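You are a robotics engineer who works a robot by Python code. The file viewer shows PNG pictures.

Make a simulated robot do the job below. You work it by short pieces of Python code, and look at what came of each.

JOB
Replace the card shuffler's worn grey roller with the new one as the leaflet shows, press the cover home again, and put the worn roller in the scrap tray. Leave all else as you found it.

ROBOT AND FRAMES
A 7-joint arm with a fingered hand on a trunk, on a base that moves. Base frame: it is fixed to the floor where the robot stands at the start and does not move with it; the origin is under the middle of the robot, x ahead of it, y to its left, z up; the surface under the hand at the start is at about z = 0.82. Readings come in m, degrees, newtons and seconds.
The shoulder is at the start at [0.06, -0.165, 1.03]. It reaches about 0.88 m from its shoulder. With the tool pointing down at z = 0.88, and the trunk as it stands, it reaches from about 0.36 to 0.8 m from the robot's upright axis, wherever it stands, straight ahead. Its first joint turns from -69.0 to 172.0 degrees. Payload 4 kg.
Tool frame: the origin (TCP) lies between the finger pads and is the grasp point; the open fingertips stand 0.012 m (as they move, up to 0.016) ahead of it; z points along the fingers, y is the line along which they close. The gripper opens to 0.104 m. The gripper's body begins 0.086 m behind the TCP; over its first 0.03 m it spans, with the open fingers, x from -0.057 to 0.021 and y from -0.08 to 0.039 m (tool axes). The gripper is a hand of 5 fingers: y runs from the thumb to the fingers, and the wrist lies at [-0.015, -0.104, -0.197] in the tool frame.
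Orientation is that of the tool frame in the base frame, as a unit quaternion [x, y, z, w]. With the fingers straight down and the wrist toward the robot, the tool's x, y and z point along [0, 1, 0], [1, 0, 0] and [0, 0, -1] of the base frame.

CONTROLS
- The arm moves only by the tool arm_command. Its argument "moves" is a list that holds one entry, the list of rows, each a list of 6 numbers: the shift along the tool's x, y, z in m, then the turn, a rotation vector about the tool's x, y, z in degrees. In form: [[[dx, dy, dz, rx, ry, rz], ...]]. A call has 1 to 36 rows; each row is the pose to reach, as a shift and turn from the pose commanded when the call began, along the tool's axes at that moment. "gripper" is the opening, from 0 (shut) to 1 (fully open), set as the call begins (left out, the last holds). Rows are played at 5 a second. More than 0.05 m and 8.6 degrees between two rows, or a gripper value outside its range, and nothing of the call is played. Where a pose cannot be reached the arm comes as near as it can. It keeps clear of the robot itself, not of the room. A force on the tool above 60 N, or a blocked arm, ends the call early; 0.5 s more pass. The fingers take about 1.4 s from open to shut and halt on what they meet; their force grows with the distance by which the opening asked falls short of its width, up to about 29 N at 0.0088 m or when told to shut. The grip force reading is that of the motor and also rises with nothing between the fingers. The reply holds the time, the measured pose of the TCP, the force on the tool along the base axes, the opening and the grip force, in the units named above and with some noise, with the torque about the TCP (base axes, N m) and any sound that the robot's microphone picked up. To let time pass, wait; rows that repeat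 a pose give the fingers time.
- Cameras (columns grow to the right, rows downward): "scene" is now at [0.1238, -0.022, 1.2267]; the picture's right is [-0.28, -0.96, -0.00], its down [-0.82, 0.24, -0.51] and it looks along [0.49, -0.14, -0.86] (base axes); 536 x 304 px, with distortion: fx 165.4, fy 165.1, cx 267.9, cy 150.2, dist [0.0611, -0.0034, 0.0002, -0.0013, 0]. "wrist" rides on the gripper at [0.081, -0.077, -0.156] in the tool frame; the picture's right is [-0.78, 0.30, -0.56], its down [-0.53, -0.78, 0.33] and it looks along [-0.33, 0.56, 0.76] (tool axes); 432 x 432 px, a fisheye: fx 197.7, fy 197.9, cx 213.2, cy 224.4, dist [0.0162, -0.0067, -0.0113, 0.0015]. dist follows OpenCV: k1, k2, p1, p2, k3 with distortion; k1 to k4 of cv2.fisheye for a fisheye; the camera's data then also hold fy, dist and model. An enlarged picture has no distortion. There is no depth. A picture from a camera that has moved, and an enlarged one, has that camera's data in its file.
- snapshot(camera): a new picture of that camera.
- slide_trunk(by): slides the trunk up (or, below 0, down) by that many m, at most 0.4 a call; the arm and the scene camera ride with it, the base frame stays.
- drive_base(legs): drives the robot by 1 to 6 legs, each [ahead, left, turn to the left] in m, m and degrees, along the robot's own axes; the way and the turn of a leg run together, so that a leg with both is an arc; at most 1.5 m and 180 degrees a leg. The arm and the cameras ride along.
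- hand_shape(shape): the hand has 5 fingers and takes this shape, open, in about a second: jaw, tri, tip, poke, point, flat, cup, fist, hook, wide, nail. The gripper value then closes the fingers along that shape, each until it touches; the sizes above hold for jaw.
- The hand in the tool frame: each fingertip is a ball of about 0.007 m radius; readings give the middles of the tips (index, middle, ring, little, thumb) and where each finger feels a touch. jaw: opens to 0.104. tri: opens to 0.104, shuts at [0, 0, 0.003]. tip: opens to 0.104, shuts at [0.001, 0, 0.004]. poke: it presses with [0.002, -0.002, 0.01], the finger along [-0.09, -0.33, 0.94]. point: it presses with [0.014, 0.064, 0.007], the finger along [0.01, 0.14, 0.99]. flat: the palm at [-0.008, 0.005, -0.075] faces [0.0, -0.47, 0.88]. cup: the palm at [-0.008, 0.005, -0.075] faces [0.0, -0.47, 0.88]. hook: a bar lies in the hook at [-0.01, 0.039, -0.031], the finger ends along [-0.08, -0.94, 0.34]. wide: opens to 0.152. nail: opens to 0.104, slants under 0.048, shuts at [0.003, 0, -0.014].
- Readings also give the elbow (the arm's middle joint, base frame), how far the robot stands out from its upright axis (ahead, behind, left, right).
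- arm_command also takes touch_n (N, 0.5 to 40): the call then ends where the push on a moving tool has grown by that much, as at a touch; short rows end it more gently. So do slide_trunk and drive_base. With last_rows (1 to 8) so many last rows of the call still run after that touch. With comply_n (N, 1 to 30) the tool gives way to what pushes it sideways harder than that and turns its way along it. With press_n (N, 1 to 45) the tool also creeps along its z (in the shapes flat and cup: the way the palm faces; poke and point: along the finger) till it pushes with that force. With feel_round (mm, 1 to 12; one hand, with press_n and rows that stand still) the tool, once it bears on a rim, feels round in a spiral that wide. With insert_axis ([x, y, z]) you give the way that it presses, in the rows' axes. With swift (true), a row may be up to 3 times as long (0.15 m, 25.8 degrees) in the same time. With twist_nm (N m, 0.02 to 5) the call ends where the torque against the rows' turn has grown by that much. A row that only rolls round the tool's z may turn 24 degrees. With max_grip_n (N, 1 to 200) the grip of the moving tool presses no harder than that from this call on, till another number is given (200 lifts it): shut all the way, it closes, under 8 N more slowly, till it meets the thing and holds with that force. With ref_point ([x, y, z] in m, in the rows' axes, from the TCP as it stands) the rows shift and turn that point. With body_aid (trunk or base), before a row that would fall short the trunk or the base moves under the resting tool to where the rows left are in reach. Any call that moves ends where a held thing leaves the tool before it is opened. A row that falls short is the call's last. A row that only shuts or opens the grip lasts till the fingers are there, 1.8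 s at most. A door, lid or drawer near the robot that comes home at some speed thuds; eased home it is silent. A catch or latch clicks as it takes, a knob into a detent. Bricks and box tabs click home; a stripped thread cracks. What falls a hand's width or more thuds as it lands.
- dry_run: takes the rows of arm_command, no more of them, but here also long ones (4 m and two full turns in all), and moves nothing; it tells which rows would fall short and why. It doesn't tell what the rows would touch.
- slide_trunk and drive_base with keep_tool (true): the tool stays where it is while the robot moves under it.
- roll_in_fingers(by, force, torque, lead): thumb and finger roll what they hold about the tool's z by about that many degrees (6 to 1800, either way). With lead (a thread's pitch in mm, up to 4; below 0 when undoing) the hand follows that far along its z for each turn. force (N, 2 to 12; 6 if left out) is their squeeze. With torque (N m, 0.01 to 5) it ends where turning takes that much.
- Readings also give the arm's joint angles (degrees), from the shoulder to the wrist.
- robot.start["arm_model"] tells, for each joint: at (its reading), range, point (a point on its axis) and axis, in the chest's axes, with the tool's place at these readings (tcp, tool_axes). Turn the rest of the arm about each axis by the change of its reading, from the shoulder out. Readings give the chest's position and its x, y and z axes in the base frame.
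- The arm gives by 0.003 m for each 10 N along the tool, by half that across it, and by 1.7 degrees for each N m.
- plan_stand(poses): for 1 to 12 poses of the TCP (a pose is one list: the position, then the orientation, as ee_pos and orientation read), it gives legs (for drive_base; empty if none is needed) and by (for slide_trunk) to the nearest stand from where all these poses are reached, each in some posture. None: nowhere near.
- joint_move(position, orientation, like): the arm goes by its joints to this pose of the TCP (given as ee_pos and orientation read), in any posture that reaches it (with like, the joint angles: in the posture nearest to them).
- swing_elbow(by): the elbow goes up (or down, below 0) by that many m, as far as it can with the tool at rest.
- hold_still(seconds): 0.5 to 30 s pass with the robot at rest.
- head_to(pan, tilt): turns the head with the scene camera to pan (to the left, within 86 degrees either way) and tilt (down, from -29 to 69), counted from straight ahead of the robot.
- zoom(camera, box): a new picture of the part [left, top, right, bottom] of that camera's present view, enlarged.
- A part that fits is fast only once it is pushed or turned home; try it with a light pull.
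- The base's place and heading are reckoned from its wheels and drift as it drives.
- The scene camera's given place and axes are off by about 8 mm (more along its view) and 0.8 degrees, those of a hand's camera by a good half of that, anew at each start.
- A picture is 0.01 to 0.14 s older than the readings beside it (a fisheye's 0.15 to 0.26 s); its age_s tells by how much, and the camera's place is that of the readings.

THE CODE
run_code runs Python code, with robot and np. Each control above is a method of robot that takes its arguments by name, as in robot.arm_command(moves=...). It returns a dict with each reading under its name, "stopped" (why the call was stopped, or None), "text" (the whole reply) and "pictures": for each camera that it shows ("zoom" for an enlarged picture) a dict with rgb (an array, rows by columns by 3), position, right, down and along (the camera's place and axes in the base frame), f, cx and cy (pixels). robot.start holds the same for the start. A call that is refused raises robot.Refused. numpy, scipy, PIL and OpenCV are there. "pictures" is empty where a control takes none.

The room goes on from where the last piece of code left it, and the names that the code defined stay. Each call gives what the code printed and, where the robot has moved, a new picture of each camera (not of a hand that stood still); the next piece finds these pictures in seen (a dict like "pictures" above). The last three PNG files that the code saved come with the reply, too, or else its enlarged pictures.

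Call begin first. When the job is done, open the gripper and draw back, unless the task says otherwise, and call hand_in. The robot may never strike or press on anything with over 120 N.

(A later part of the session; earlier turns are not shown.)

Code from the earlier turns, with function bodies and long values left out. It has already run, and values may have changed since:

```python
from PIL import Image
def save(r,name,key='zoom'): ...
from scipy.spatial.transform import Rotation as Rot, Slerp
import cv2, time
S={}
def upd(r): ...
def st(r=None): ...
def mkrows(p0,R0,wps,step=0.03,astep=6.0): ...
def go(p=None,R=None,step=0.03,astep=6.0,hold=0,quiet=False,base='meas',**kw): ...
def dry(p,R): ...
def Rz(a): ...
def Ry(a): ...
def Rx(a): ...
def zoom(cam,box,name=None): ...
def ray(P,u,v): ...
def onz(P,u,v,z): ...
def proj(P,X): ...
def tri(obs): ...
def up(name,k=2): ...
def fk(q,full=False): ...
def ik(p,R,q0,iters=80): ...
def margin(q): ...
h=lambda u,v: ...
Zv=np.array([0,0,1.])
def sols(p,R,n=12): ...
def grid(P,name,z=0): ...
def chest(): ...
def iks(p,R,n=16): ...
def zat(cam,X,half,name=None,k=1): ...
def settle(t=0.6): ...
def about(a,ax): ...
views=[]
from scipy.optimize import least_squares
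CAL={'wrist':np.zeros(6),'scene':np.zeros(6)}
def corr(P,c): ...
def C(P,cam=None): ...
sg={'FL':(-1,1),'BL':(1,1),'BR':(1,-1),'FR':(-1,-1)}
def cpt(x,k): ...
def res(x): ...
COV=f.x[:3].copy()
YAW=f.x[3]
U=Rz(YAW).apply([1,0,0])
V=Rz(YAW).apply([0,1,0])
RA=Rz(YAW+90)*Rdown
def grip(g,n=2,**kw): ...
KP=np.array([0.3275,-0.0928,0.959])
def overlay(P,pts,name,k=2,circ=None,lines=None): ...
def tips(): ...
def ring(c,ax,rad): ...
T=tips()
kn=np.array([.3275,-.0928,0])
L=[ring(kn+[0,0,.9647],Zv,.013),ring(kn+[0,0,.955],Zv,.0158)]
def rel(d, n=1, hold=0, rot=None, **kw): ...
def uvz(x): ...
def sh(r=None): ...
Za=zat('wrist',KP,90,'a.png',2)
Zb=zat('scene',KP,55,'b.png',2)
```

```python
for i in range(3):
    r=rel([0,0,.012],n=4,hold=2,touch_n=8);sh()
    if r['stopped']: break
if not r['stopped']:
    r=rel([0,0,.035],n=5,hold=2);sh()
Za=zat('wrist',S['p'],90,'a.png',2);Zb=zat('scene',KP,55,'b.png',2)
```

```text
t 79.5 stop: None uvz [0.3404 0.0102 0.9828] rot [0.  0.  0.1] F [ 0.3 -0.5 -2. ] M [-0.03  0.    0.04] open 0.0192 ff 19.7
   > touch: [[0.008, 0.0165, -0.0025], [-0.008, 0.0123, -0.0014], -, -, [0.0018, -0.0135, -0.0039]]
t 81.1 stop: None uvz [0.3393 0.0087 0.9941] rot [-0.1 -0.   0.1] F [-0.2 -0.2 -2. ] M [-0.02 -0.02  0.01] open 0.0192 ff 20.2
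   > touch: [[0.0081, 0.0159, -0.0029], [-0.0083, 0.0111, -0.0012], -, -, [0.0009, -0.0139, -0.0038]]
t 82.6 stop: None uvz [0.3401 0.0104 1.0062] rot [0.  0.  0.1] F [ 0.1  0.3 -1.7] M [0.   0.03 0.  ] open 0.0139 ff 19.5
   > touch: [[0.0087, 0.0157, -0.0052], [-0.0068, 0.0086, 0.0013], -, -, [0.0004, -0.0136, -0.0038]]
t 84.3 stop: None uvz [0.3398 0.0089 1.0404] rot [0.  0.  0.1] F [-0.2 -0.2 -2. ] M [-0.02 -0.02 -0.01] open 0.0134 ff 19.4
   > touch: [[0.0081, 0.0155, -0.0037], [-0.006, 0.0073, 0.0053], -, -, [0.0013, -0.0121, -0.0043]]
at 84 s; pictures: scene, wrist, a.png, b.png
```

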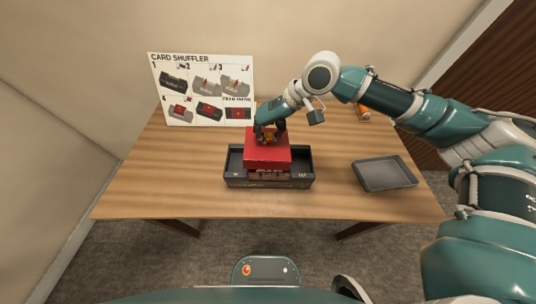

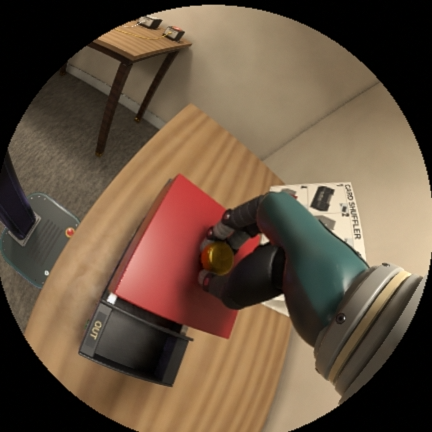

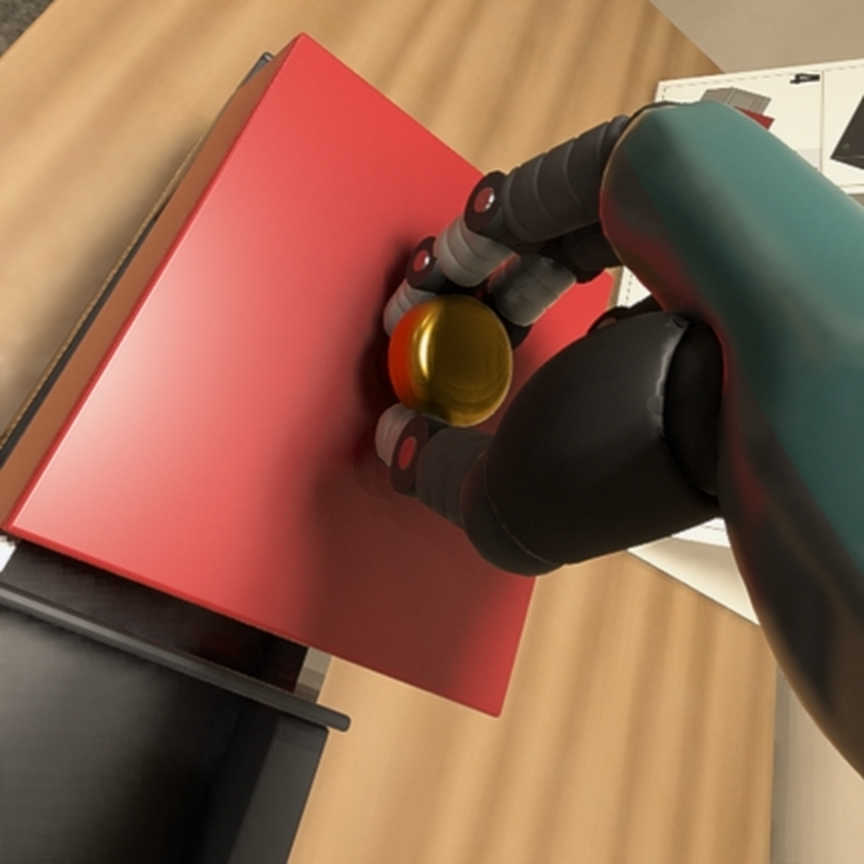

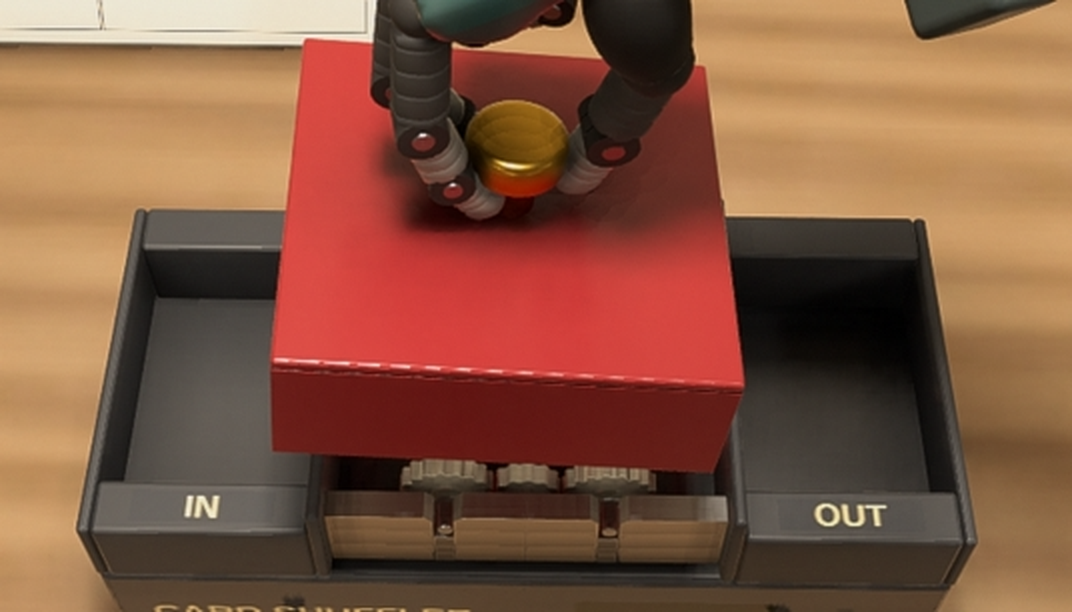

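```python
def W(u,v,z): return u*U+v*V+z*Zv
# scene calibration from the closed cover (views[0]['sc']) -- rough: keep as rotation only
sc0=views[0]['sc'];xs=np.r_[COV,YAW,.1341,.1388]
o0={'BL':(332,154),'BR':(724,158),'FR':(748,504),'FL':(303,499)}
g=least_squares(lambda c:np.r_[np.concatenate([proj(corr(sc0,c),cpt(xs,k))-h(*p) for k,p in o0.items()]),c[:3]/.008,c[3:]/np.radians(.8)],np.zeros(6),x_scale=.005)
CAL['scene']=g.x;print(g.x,np.round(g.fun,1))
def fitcover(obs,x0):
    def rs_(x):
        o=[]
        for P,d in obs:
            for k,p in d.items():
                X=x[:3]+Rz(YAW).apply(Rot.from_rotvec(x[3:]).apply([sg[k][0]*.1341/2,sg[k][1]*.1388/2,0]))
                o+=list(proj(C(P),X)-h(*p))
        return o
    g=least_squares(rs_,np.r_[x0,0,0,0],x_scale=.005);print('cover',uvz(g.x[:3]),np.degrees(g.x[3:]),np.round(g.fun,1));return g.x
x=fitcover([(Za,{'FL':(303,33),'FR':(5,528),'BR':(499,716)}),(Zb,{'BL':(305,40),'BR':(705,67),'FR':(743,388),'FL':(272,360)})],S['p']-[0,0,.02])
print(S['r']['fingertips'])
dry(W(.35,.30,1.04),RA)
for q in iks(W(.35,.30,.885),RA,8): print(np.round(q),round(margin(q)),fk(q,True)[2][3])
```

```text
[-0.     -0.0037 -0.0058 -0.0018  0.004   0.0005] [ 0.   0.2  0.2  0.1  0.3 -0.2 -0.5 -0.1 -0.  -0.5 -0.7 -0.1  0.3  0. ]
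cover [0.3381 0.0178 1.0248] [6.5614 3.6355 1.2396] [ 2.9 -1.7  1.3  1.1  1.2  2.3 -1.   0.6 -0.1  2.   0.4  1.7 -0.3  2.9]
[[0.0106, 0.0143, 0.0039], [-0.0089, 0.0079, 0.0014], [-0.0251, -0.0037, -0.0662], [-0.0367, -0.0055, -0.0704], [-0.0005, -0.0147, 0.0019]]
every row is in reach
fingertips at the last pose, as now bent (base frame): [[0.421, 0.196, 1.036], [0.437, 0.185, 1.038], [0.449, 0.169, 1.106], [0.46, 0.163, 1.11], [0.422, 0.166, 1.038]]
[ 73.  -2. -93.  74.  84. -47. -15.] 21 [ 0.3818 -0.1302 -0.0975]
[ 77.  -3. -98.  74.  88. -43. -15.] 20 [ 0.3866 -0.1283 -0.0789]
[ 63.  -3. -80.  74.  72. -57. -18.] 20 [ 0.3618 -0.1272 -0.1478]
[  84.   -4. -108.   74.   99.  -35.  -16.] 19 [ 0.3925 -0.119  -0.0399]
[  97.  -11. -126.   74.  -52.   22.  152.] 12 [ 0.3875 -0.0848  0.0273]
[ 40. -14. -47.  74.  42. -80. -34.] 9 [ 0.2784 -0.0648 -0.2392]
[ 106.  -19. -141.   74.    2.   16.  114.] 4 [ 0.3658 -0.0393  0.0733]
at 84 s; pictures: scene, wrist
```

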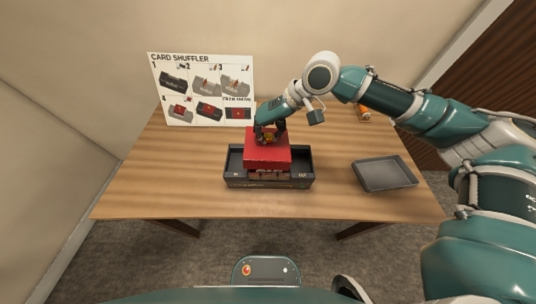

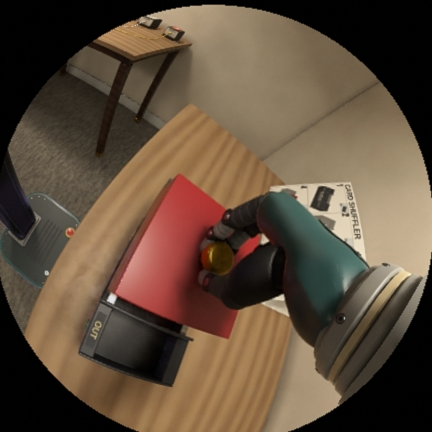

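```python
Rlev=about(-6.5,U)*about(-3.6,V)*RA
go(W(.35,.30,1.04),Rlev,step=0.015,quiet=True);sh()
go(W(.35,.30,.915),Rlev,step=0.012,quiet=True,hold=2);sh()
Za=zat('wrist',S['p'],100,'a.png',2);Zb=zat('scene',S['p'],55,'b.png',2)
```

```text
t 88.9 stop: None uvz [0.3532 0.3013 1.0417] rot [-6.4 -3.7 -0. ] F [ 0.   0.  -1.7] M [ 0.03 -0.01 -0.02] open 0.0151 ff 20.3
   > touch: [[0.0072, 0.0145, -0.001], [-0.006, 0.0086, 0.0055], -, -, [-0.0006, -0.0115, -0.0045]]
t 92.8 stop: None uvz [0.3496 0.2997 0.9137] rot [-6.9 -3.4 -0. ] F [ 0.4  0.1 -1.9] M [-0.01  0.02  0.  ] open 0.0141 ff 20.1
   > touch: [[0.0085, 0.0143, -0.0003], [-0.0055, 0.0079, 0.0062], -, -, [-0.0004, -0.012, -0.0064]]
at 93 s; pictures: scene, wrist, a.png, b.png
```

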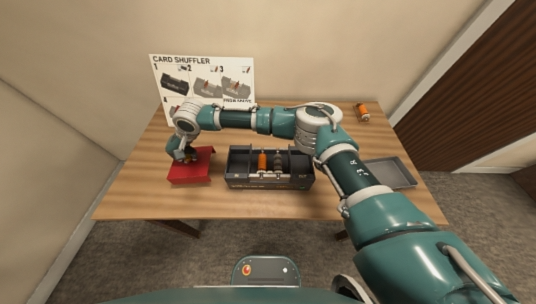

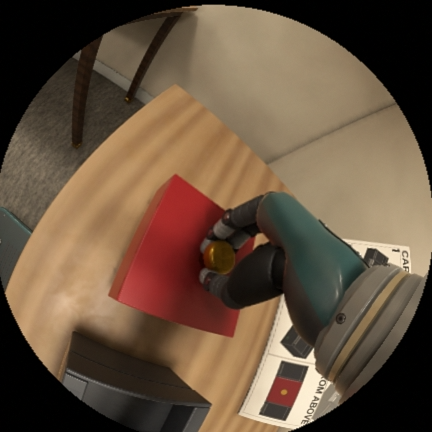

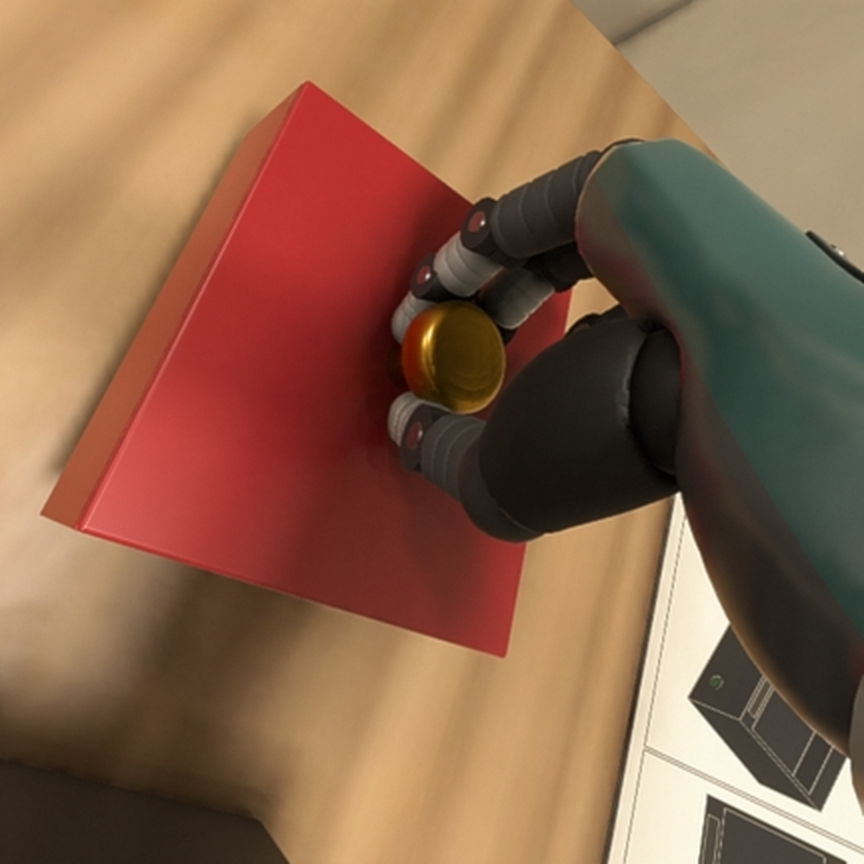

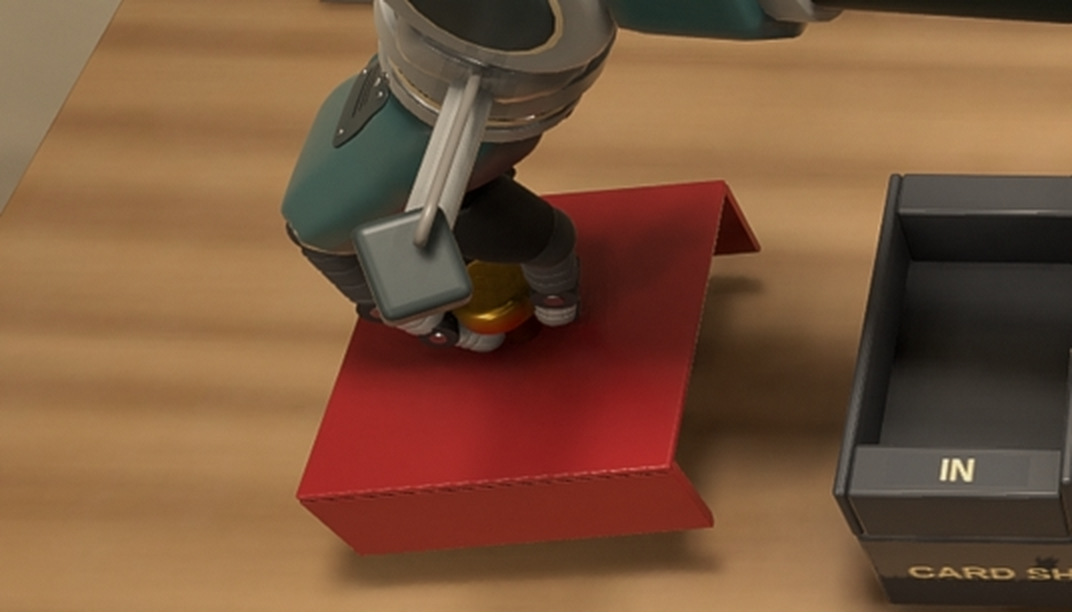

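```python
x=fitcover([(Za,{'FL':(308,81),'FR':(80,529),'BR':(505,657)}),(Zb,{'BR':(723,181),'FR':(672,466),'FL':(298,497)})],S['p']-[0,0,.02])
# level with the wrist
go(S['p'],Rot.from_rotvec(Rz(YAW).apply(-x[3:]*[1,1,0]))*S['R'],astep=2,hold=1,quiet=True);sh()
r=rel([0,0,-.05],n=25,touch_n=3);sh()
settle();sh()
Za=zat('wrist',S['p'],100,'a.png',2);Zb=zat('scene',S['p'],55,'b.png',2)
```

```text
cover [0.3485 0.3053 0.8988] [-4.4557  3.112   4.0661] [ 2.  -0.7  2.2  1.5  1.6  1.4  1.   2.6 -0.5  2.6 -0.6  3.8]
t 93.7 stop: None uvz [0.3487 0.2994 0.914 ] rot [-2.5 -6.6 -0.4] F [-0.4 -0.5 -2.4] M [-0.03 -0.01  0.02] open 0.0146 ff 19.9
   > touch: [[0.0088, 0.0135, -0.0019], [-0.0055, 0.0081, 0.0033], -, -, [-0.0003, -0.0121, -0.0073]]
t 97.9 stop: stopped in row 19: the force on the tool changed by as much as was asked; the commanded pose now lies on the row's line, as far along as the tool got uvz [0.3495 0.2983 0.8811] rot [-2.2 -6.6 -0.2] F [ 0.3 -0.1 -0.9] M [ 0.03 -0.    0.  ] open 0.0135 ff 19.6
   > touch: [[0.0075, 0.0134, 0.0005], [-0.0068, 0.0074, 0.0052], -, -, [-0.0004, -0.0124, -0.0054]]
   > stopped in row 19: the force on the tool changed by as much as was asked; the commanded pose now lies on the row's line, as far along as the tool got
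t 98.5 stop: None uvz [0.3503 0.2973 0.8805] rot [-2.2 -6.6 -0.2] F [ 0.1  0.3 -0.7] M [ 0.01  0.01 -0.01] open 0.0135 ff 20.1
   > touch: [[0.0076, 0.0132, 0.0007], [-0.0054, 0.0068, 0.006], -, -, [-0.0008, -0.0121, -0.0062]]
at 99 s; pictures: scene, wrist, a.png, b.png
```

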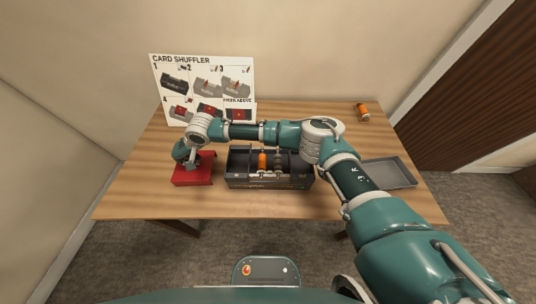

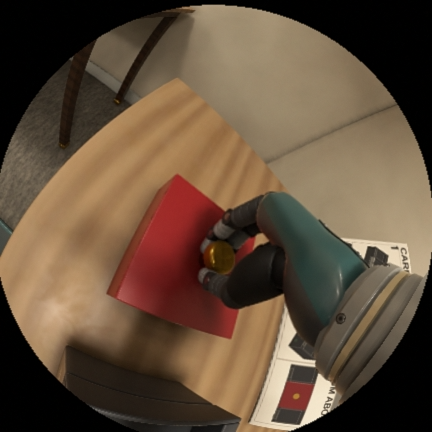

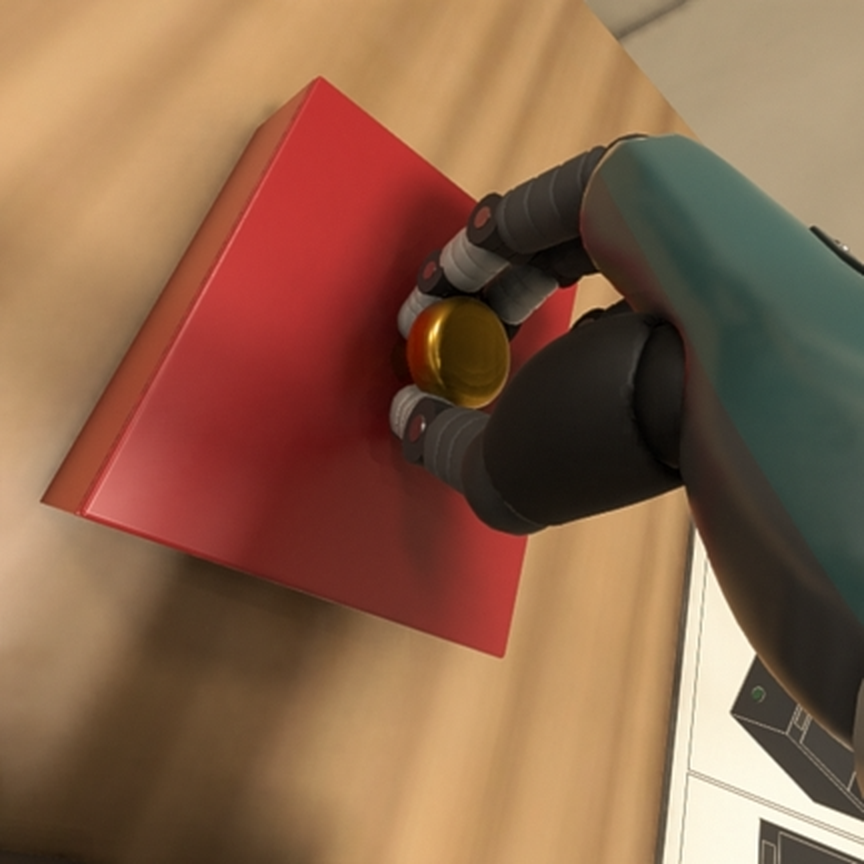

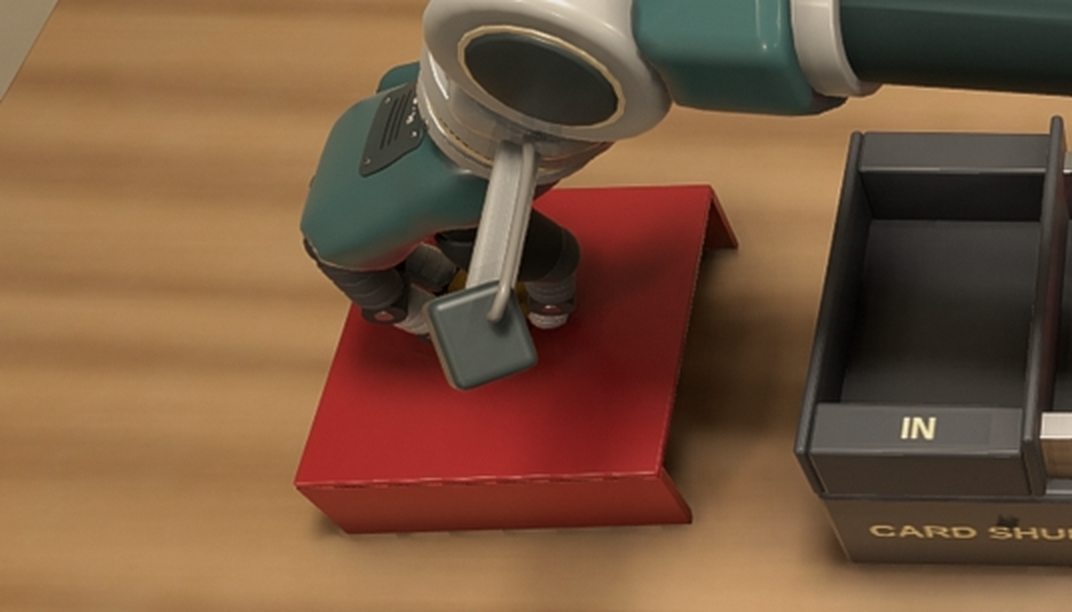

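```python
r=rel([0,0,-.0015],hold=2);sh()
for g_ in [0.25,0.4,0.6]:
    grip(g_,3)
sh()
r=rel([0,0,.06],n=6);sh()
go(W(.35,.30,1.04),RA,quiet=True);settle()
Zp1=zat('wrist',W(.35,.305,.865),70);Zp2=zat('scene',W(.35,.305,.865),50)
go(W(.34,-.03,1.04),RA,quiet=True);settle();sh()
SH=W(.34,.009,.915)
Za=zat('wrist',SH,62,'a.png',2);Zb=zat('scene',SH,45,'b.png',2)
Image.fromarray(Zp2['rgb']).save('c.png')
```

```text
t 99.2 stop: None uvz [0.3484 0.2985 0.8804] rot [-2.1 -6.6 -0.2] F [ 0.1 -0.2 -0.4] M [ 0.06  0.02 -0.06] open 0.0135 ff 20.1
   > touch: [[0.0088, 0.013, 0.0008], [-0.0055, 0.0062, 0.0065], -, -, [0.0003, -0.0121, -0.0075]]
t 104.7 stop: None uvz [0.3475 0.2993 0.8825] rot [-2.  -6.5 -0.1] F [0.  0.  0.2] M [-0.01  0.02  0.02] open 0.0606 ff 0.1
t 106.1 stop: None uvz [0.3487 0.2992 0.9388] rot [-2.  -6.5 -0.1] F [ 0.2 -0.2 -0.1] M [-0.04 -0.04  0.  ] open 0.0606 ff 0.1
t 112.0 stop: None uvz [ 0.3396 -0.0305  1.0372] rot [-0.   0.1  0. ] F [0.1 0.3 0. ] M [-0.01  0.03  0.  ] open 0.0606 ff 0.1
at 112 s; pictures: scene, wrist, a.png, b.png, c.png
```

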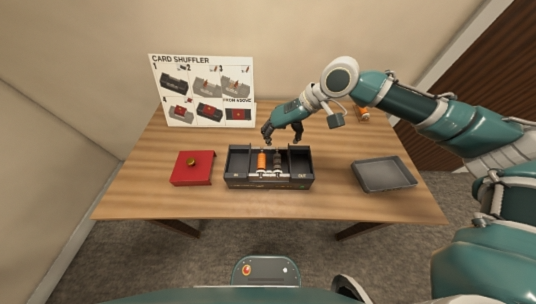

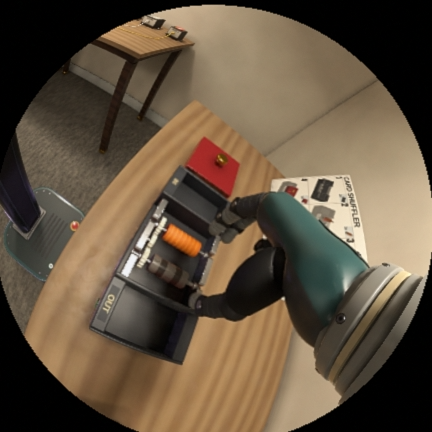

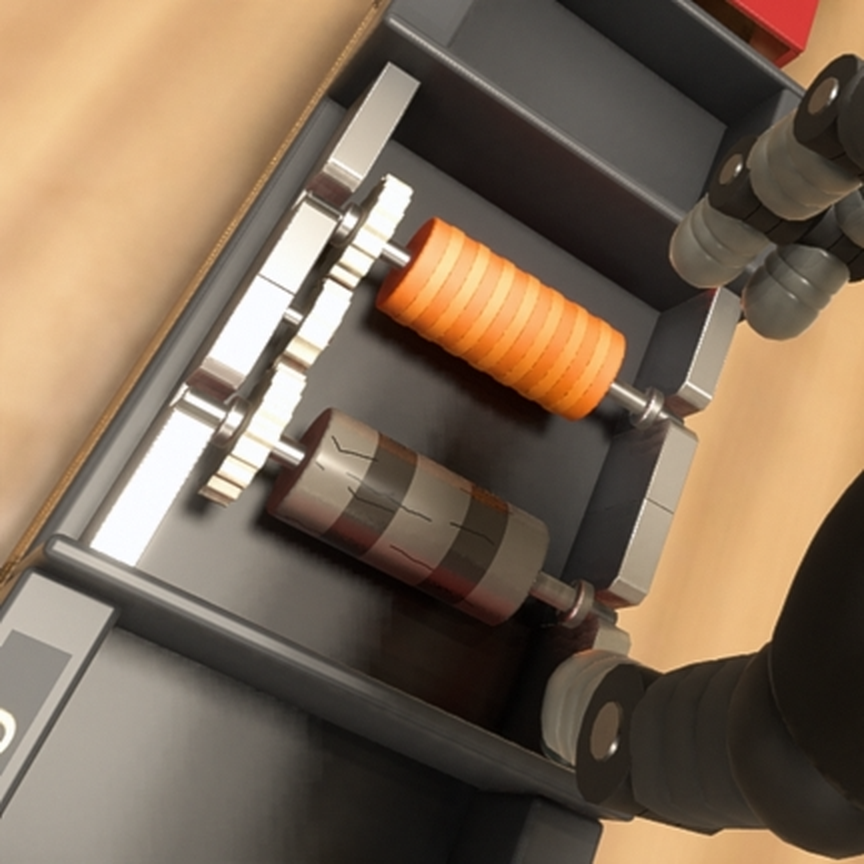

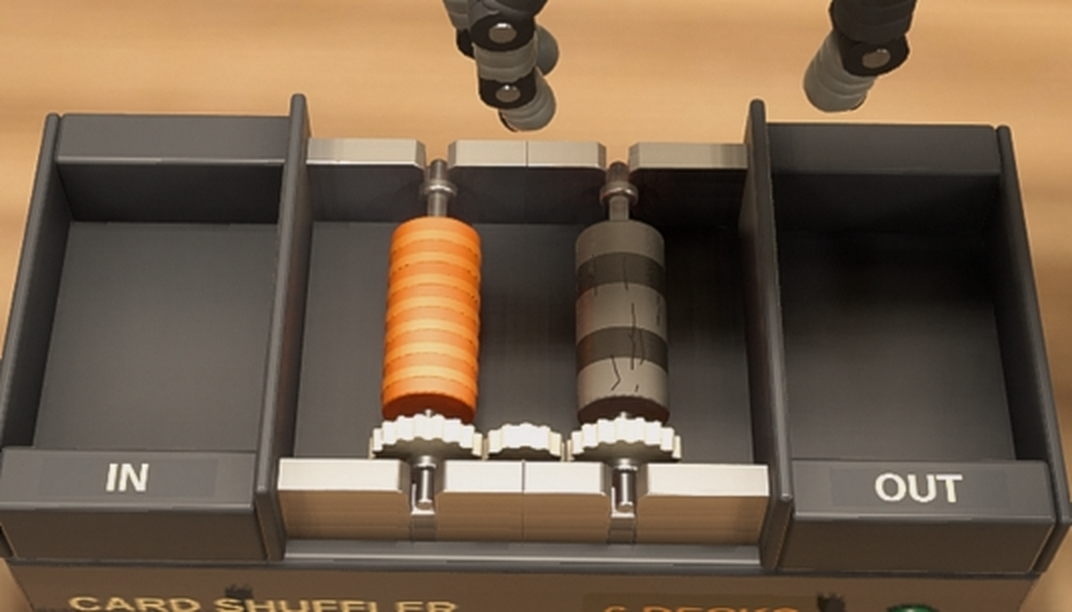

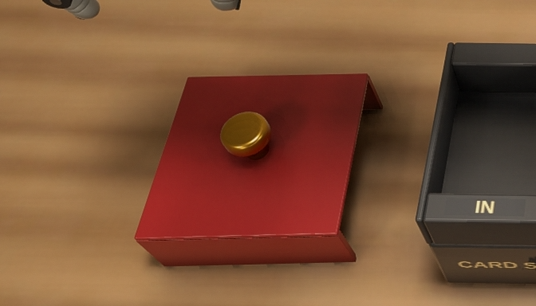

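```python
WR=W(.34,-.02,.912)
vs=[]
for p,R in [(W(.37,-.03,1.02),RA),(W(.40,.04,1.01),about(-22,U)*about(15,V)*RA),(W(.40,-.02,1.02),Rz(-35)*about(-15,U)*RA),(W(.33,-.08,1.0),Rz(10)*RA)]:
    go(p,R,quiet=True);settle();vs.append(zat('wrist',WR,50))
for i,n in enumerate('ab'):
    Image.fromarray(np.hstack([v['rgb'] for v in vs[2*i:2*i+2]])).save(n+'.png');up(n+'.png')
```

```text
at 122 s; pictures: scene, wrist, a.png, b.png
```

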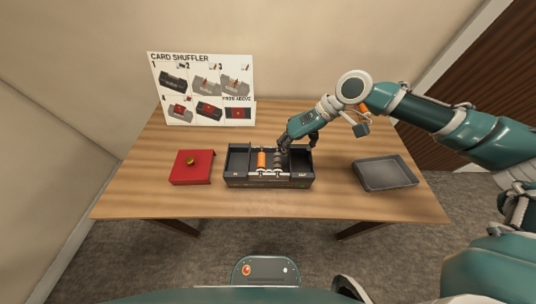

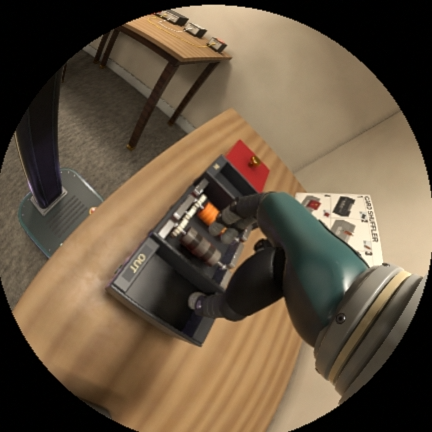

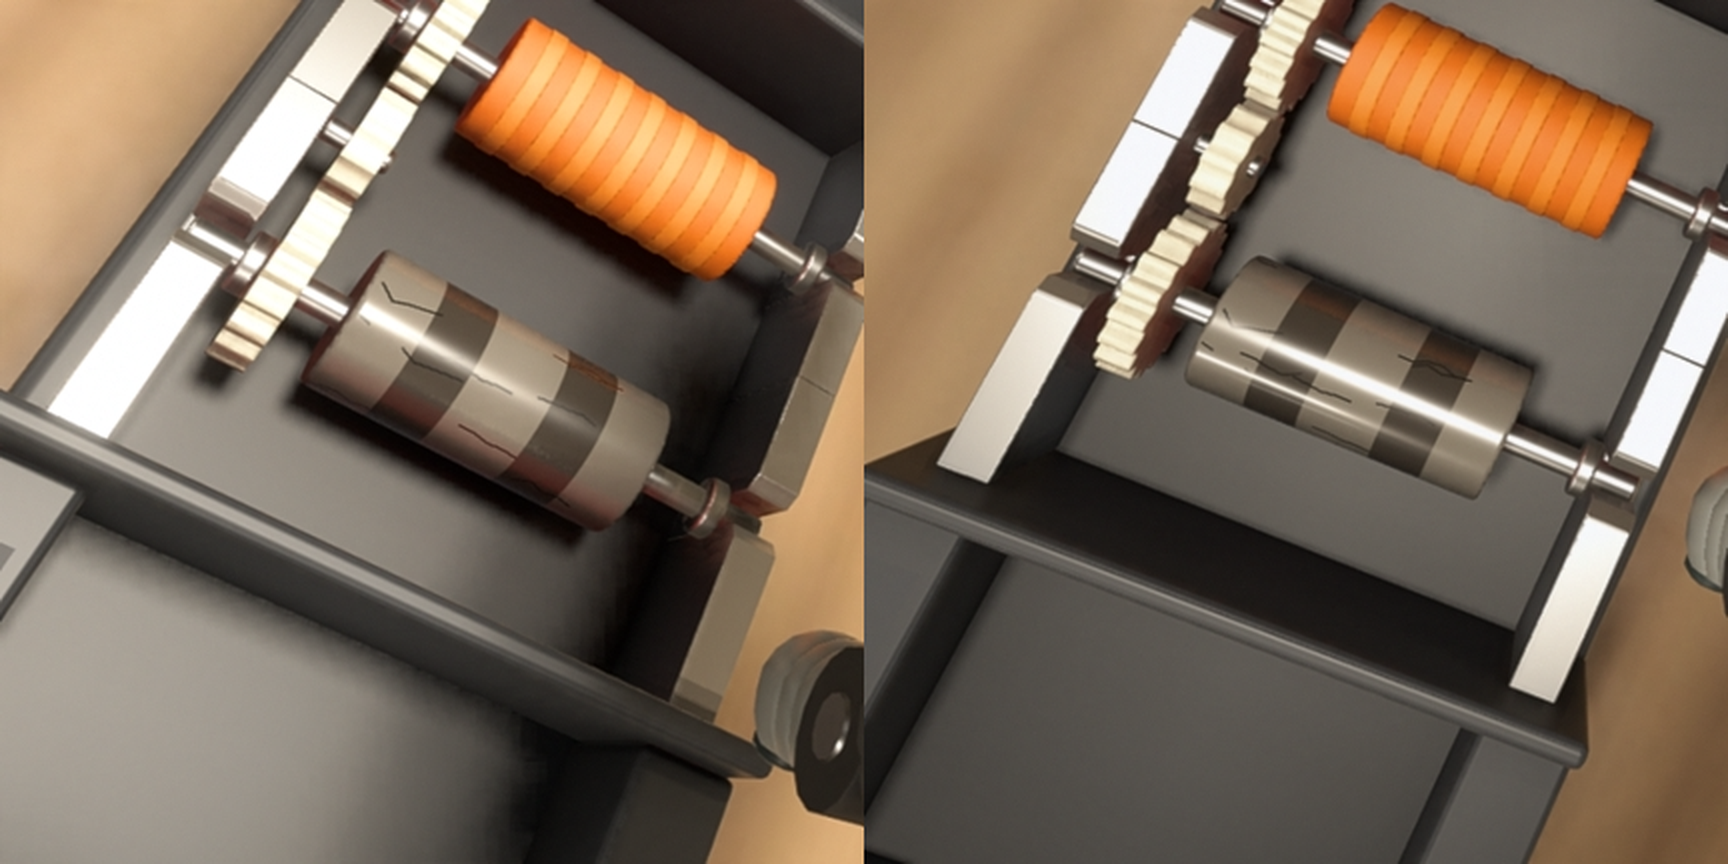

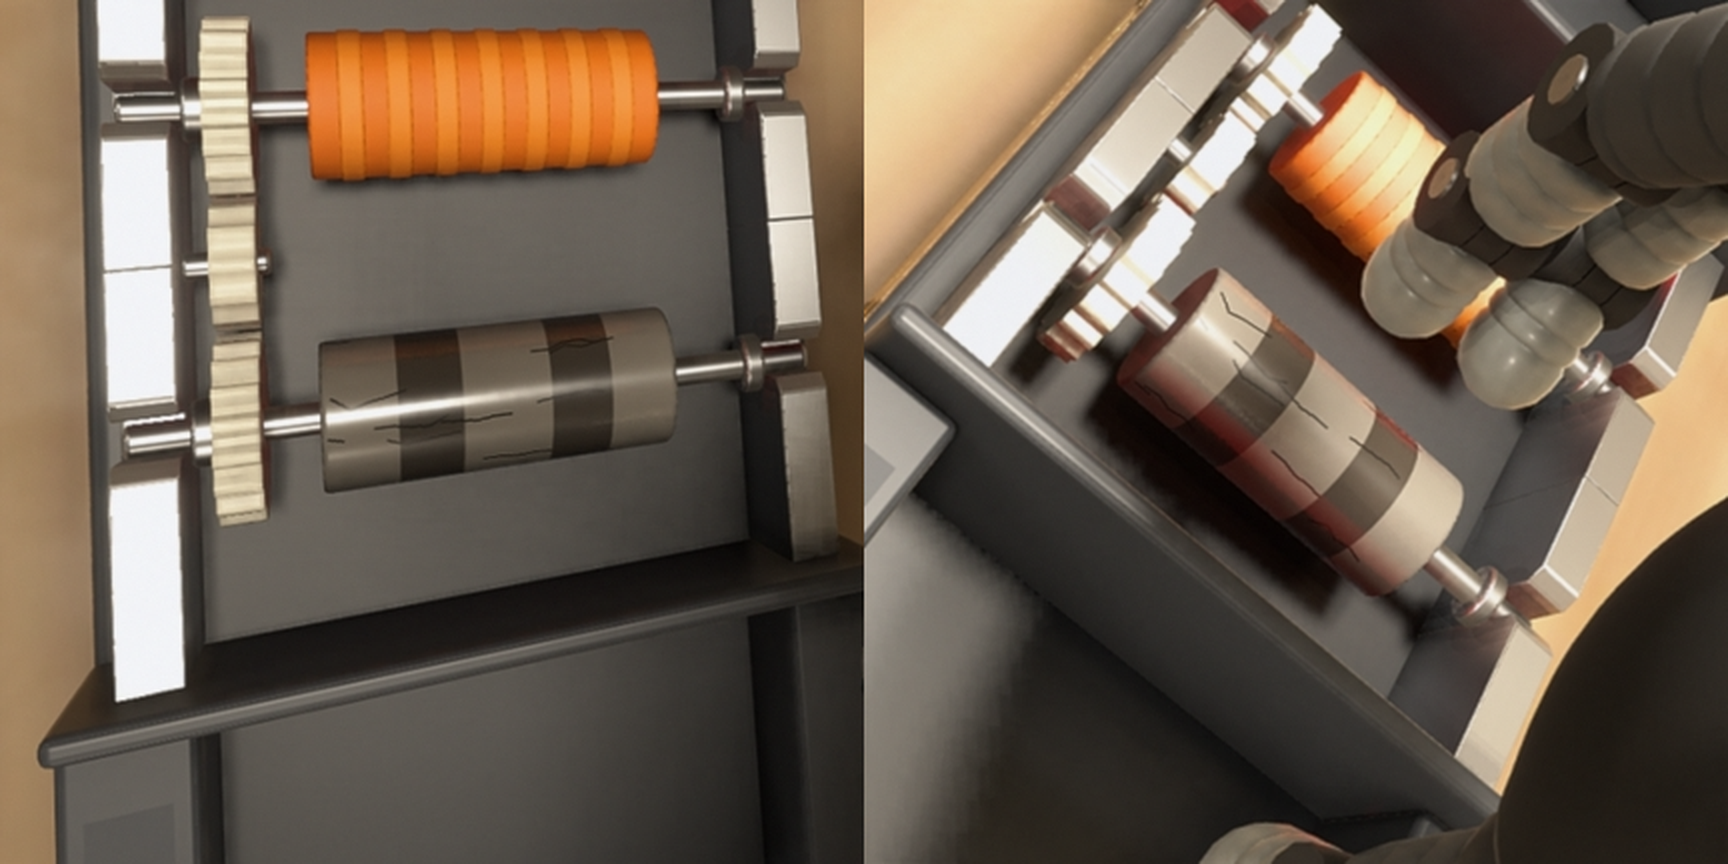

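```python
def T4(d,vv=vs): 
    X,e=tri([(C(vv[i]),*h(u-864*(i%2),v)) for i,(u,v) in d.items()]);return uvz(X),e
FE={'rcollar':{0:(711,508),1:(1588,469),2:(752,362),3:(1484,594)},
'fcollar':{0:(252,263),2:(203,435),3:(1095,258)},
'rend':{1:(1636,489),2:(804,353)},'fend':{0:(190,229),1:(1079,260),2:(125,440)},
'fw_out':{0:(291,76),1:(1135,121),2:(104,271),3:(1157,77)},'fw_in':{0:(337,101),1:(1178,137),2:(172,266),3:(1193,113)},
'rw_in':{0:(800,377),1:(1662,351),2:(768,219),3:(1587,478)},'rw_out':{0:(833,394),1:(1704,366),2:(813,217),3:(1617,505)},
'fw_Rend_in':{1:(989,483),2:(184,686),3:(988,365)},'rw_Rend_in':{1:(1511,687),2:(794,560)},
'rcollarL':{0:(811,268),1:(1706,216),2:(733,94)},
'divR_front':{2:(45,750),3:(903,316)}}
for k,d in FE.items(): print(k,*T4(d))
P=C(vs[2])
for n,a in [('rubber f top',(320,344)),('rubber f bot',(325,492)),('rubber r top',(670,309)),('rubber r bot',(677,438)),('gear t',(236,338)),('gear b',(243,523)),('gear f',(214,432)),('gear r',(264,428)),('axle t',(290,407)),('axle b',(291,436))]:
    print(n,uvz(onz(P,*h(*a),.912)))
```

```text
rcollar [ 0.3896 -0.0187  0.9114] [0.0011, 0.0006, 0.0005, 0.0008]
fcollar [ 0.2909 -0.0188  0.911 ] [0.0013, 0.0006, 0.0012]
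rend [ 0.3997 -0.0179  0.918 ] [0.0002, 0.0002]
fend [ 0.2797 -0.0185  0.9143] [0.0005, 0.001, 0.0005]
fw_out [0.2785 0.0107 0.9228] [0.0013, 0.001, 0.0004, 0.0007]
fw_in [0.2875 0.0109 0.9224] [0.0016, 0.0005, 0.0003, 0.001]
rw_in [0.3925 0.0104 0.9224] [0.0012, 0.0009, 0.0007, 0.0011]
rw_out [0.4017 0.0108 0.922 ] [0.0017, 0.0007, 0.0008, 0.001]
fw_Rend_in [ 0.2881 -0.0575  0.9277] [0.0014, 0.0004, 0.0016]
rw_Rend_in [ 0.3921 -0.0584  0.9258] [0.0004, 0.0004]
rcollarL [0.3892 0.0387 0.9148] [0.0008, 0.0008, 0.0001]
divR_front [ 0.2714 -0.062   0.9336] [0.0007, 0.0007]
rubber f top [ 0.3094 -0.0053  0.912 ]
rubber f bot [ 0.3092 -0.0322  0.912 ]
rubber r top [ 0.3735 -0.0056  0.912 ]
rubber r bot [ 0.3731 -0.0321  0.912 ]
gear t [ 0.2961 -0.0026  0.912 ]
gear b [ 0.2962 -0.0354  0.912 ]
gear f [ 0.2922 -0.0188  0.912 ]
gear r [ 0.2999 -0.0193  0.912 ]
axle t [ 0.3041 -0.0161  0.912 ]
axle b [ 0.3041 -0.0213  0.912 ]
at 122 s; pictures: none, as the robot has not moved
```

```python
def sh(r=None):
    r=r or S['r']
    print('t',r['clock'],'uvz',uvz(r['ee_pos']),'rot',np.round(uvz(np.degrees((S['R']*RA.inv()).as_rotvec())),1),'F',np.round(uvz(r['wrist_force']),1),'Fm',np.round(uvz(r['mean force']),1) if 'mean force' in r else '','M',np.round(uvz(r['moment']),2),'open',r['opening'],'ff',r['finger_force'])
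    known=['clock','ee_pos','orientation','wrist_force','moment','opening','finger_force','shape','fingertips','joint','elbow','trunk travel','robot x, y','stands out','chest ','head pan','mean force']
    for l in r['text'].split('\n'):
        if not any(l.startswith(k) for k in known): print('   >',l)
def meas(n=4):
    ps=[];qs=[]
    for i in range(n):
        r=robot.hold_still(seconds=0.5);ps.append(r['ee_pos']);qs.append(r['orientation'])
    upd(r);S['p']=np.mean(ps,0);S['R']=Rot.from_quat(qs).mean();return np.array(ps)
def goto(p,R,tol=0.0005,**kw):
    go(p,R,quiet=True,**kw)
    for i in range(3):
        meas(3)
        if np.linalg.norm(S['p']-p)<tol: break
        go(p,R,quiet=True,hold=1)
    else: meas(3)
    print('at',uvz(S['p']),'err mm',np.round(uvz(S['p']-p)*1000,1))
RG=about(-8,U)*RA
go(W(.34,-.018,1.0),RG,quiet=True)
grip(0.335,3)
goto(W(.340,-.018,.950),RG,step=0.01)
print(meas(6).std(0));sh();print(S['r']['fingertips'])
Za=zat('wrist',W(.34,-.018,.925),55,'a.png',2);Zb=zat('scene',SH,45,'b.png',2)
```

```text
at [ 0.3399 -0.0176  0.9506] err mm [-0.1  0.4  0.6]
[0. 0. 0.]
t 136.5 uvz [ 0.3399 -0.0176  0.9506] rot [-7.9 -0.2  0.2] F [0.4 0.1 0.5] Fm [0.2 0.  0.2] M [-0.01 -0.01  0.  ] open 0.0334 ff 0.0
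[[0.0092, 0.0241, 0.0038], [-0.0089, 0.0245, 0.0035], [-0.025, -0.007, -0.0552], [-0.036, -0.0078, -0.0618], [-0.0003, -0.025, 0.003]]
at 136 s; pictures: scene, wrist, a.png, b.png
```

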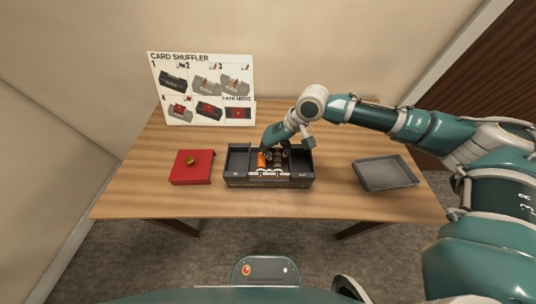

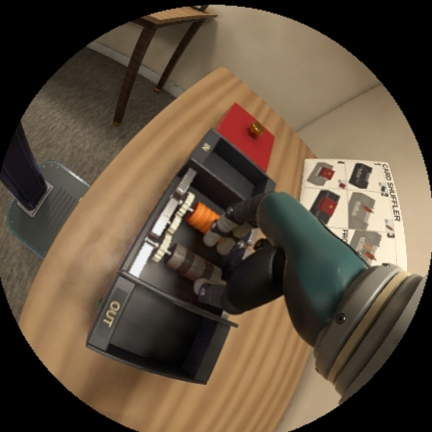

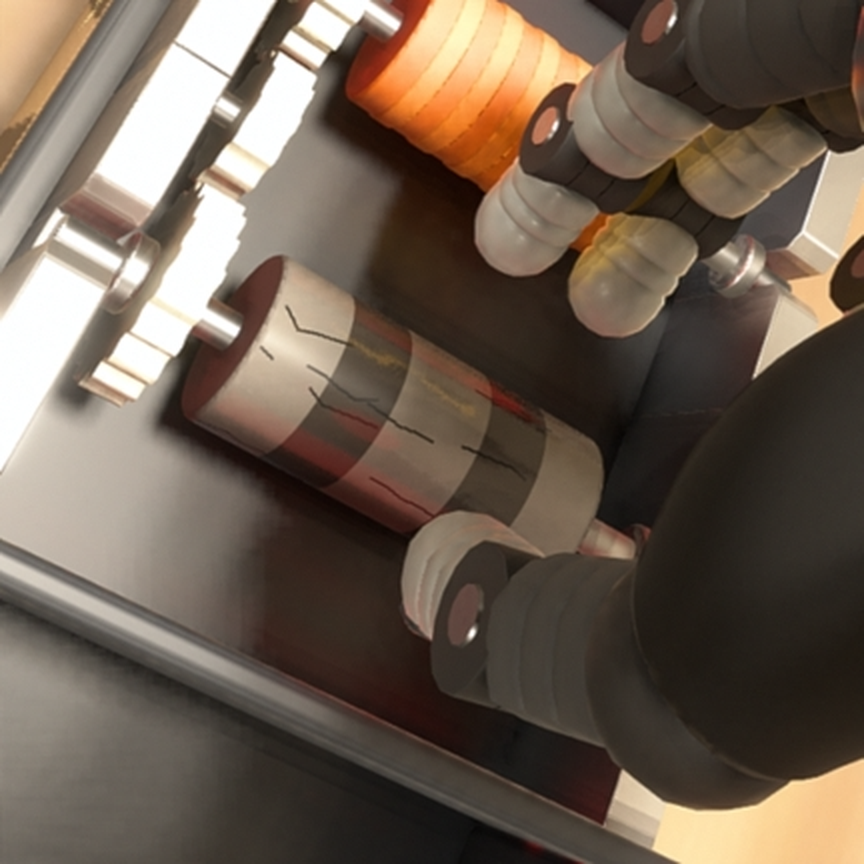

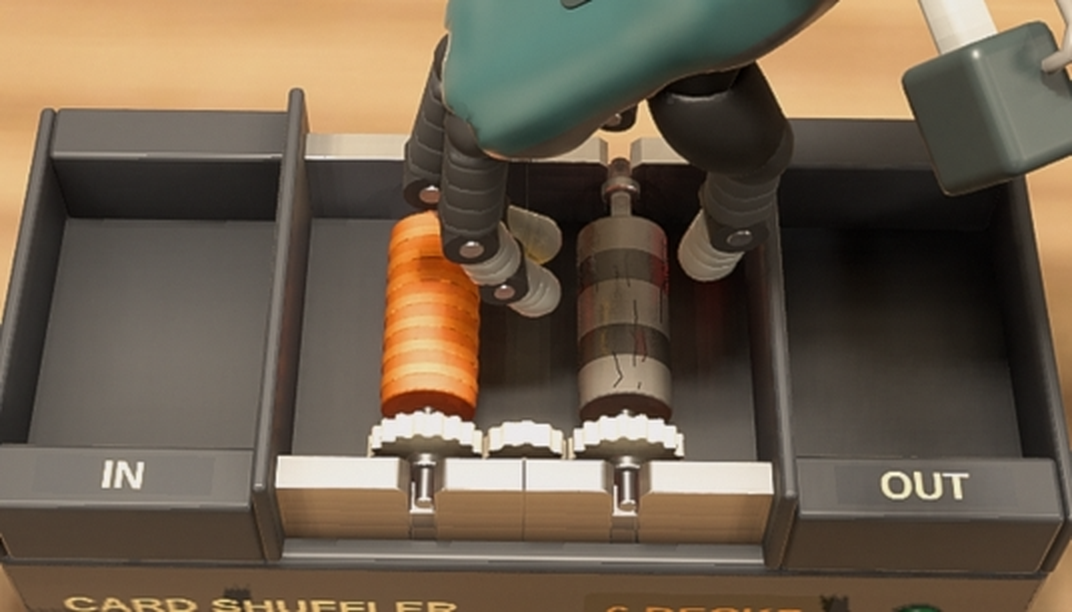

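```python
go(W(.340,-.0183,.9135),RG,step=0.003,touch_n=2.5,hold=2,quiet=True);sh()
Za=zat('wrist',W(.34,-.018,.912),60,'a.png',2);Zb=zat('scene',SH,45,'b.png',2)
```

```text
t 139.6 uvz [ 0.34   -0.02    0.9182] rot [-8.  -0.1 -0.4] F [ 2.3 -2.5  2.4] Fm  M [ 0.09  0.02 -0.08] open 0.0341 ff 0.1
   > touch: [-, [-0.0082, 0.046, -0.007], -, -, -]
   > stopped in row 13: the force on the tool changed by as much as was asked; the commanded pose now lies on the row's line, as far along as the tool got
at 140 s; pictures: scene, wrist, a.png, b.png
```

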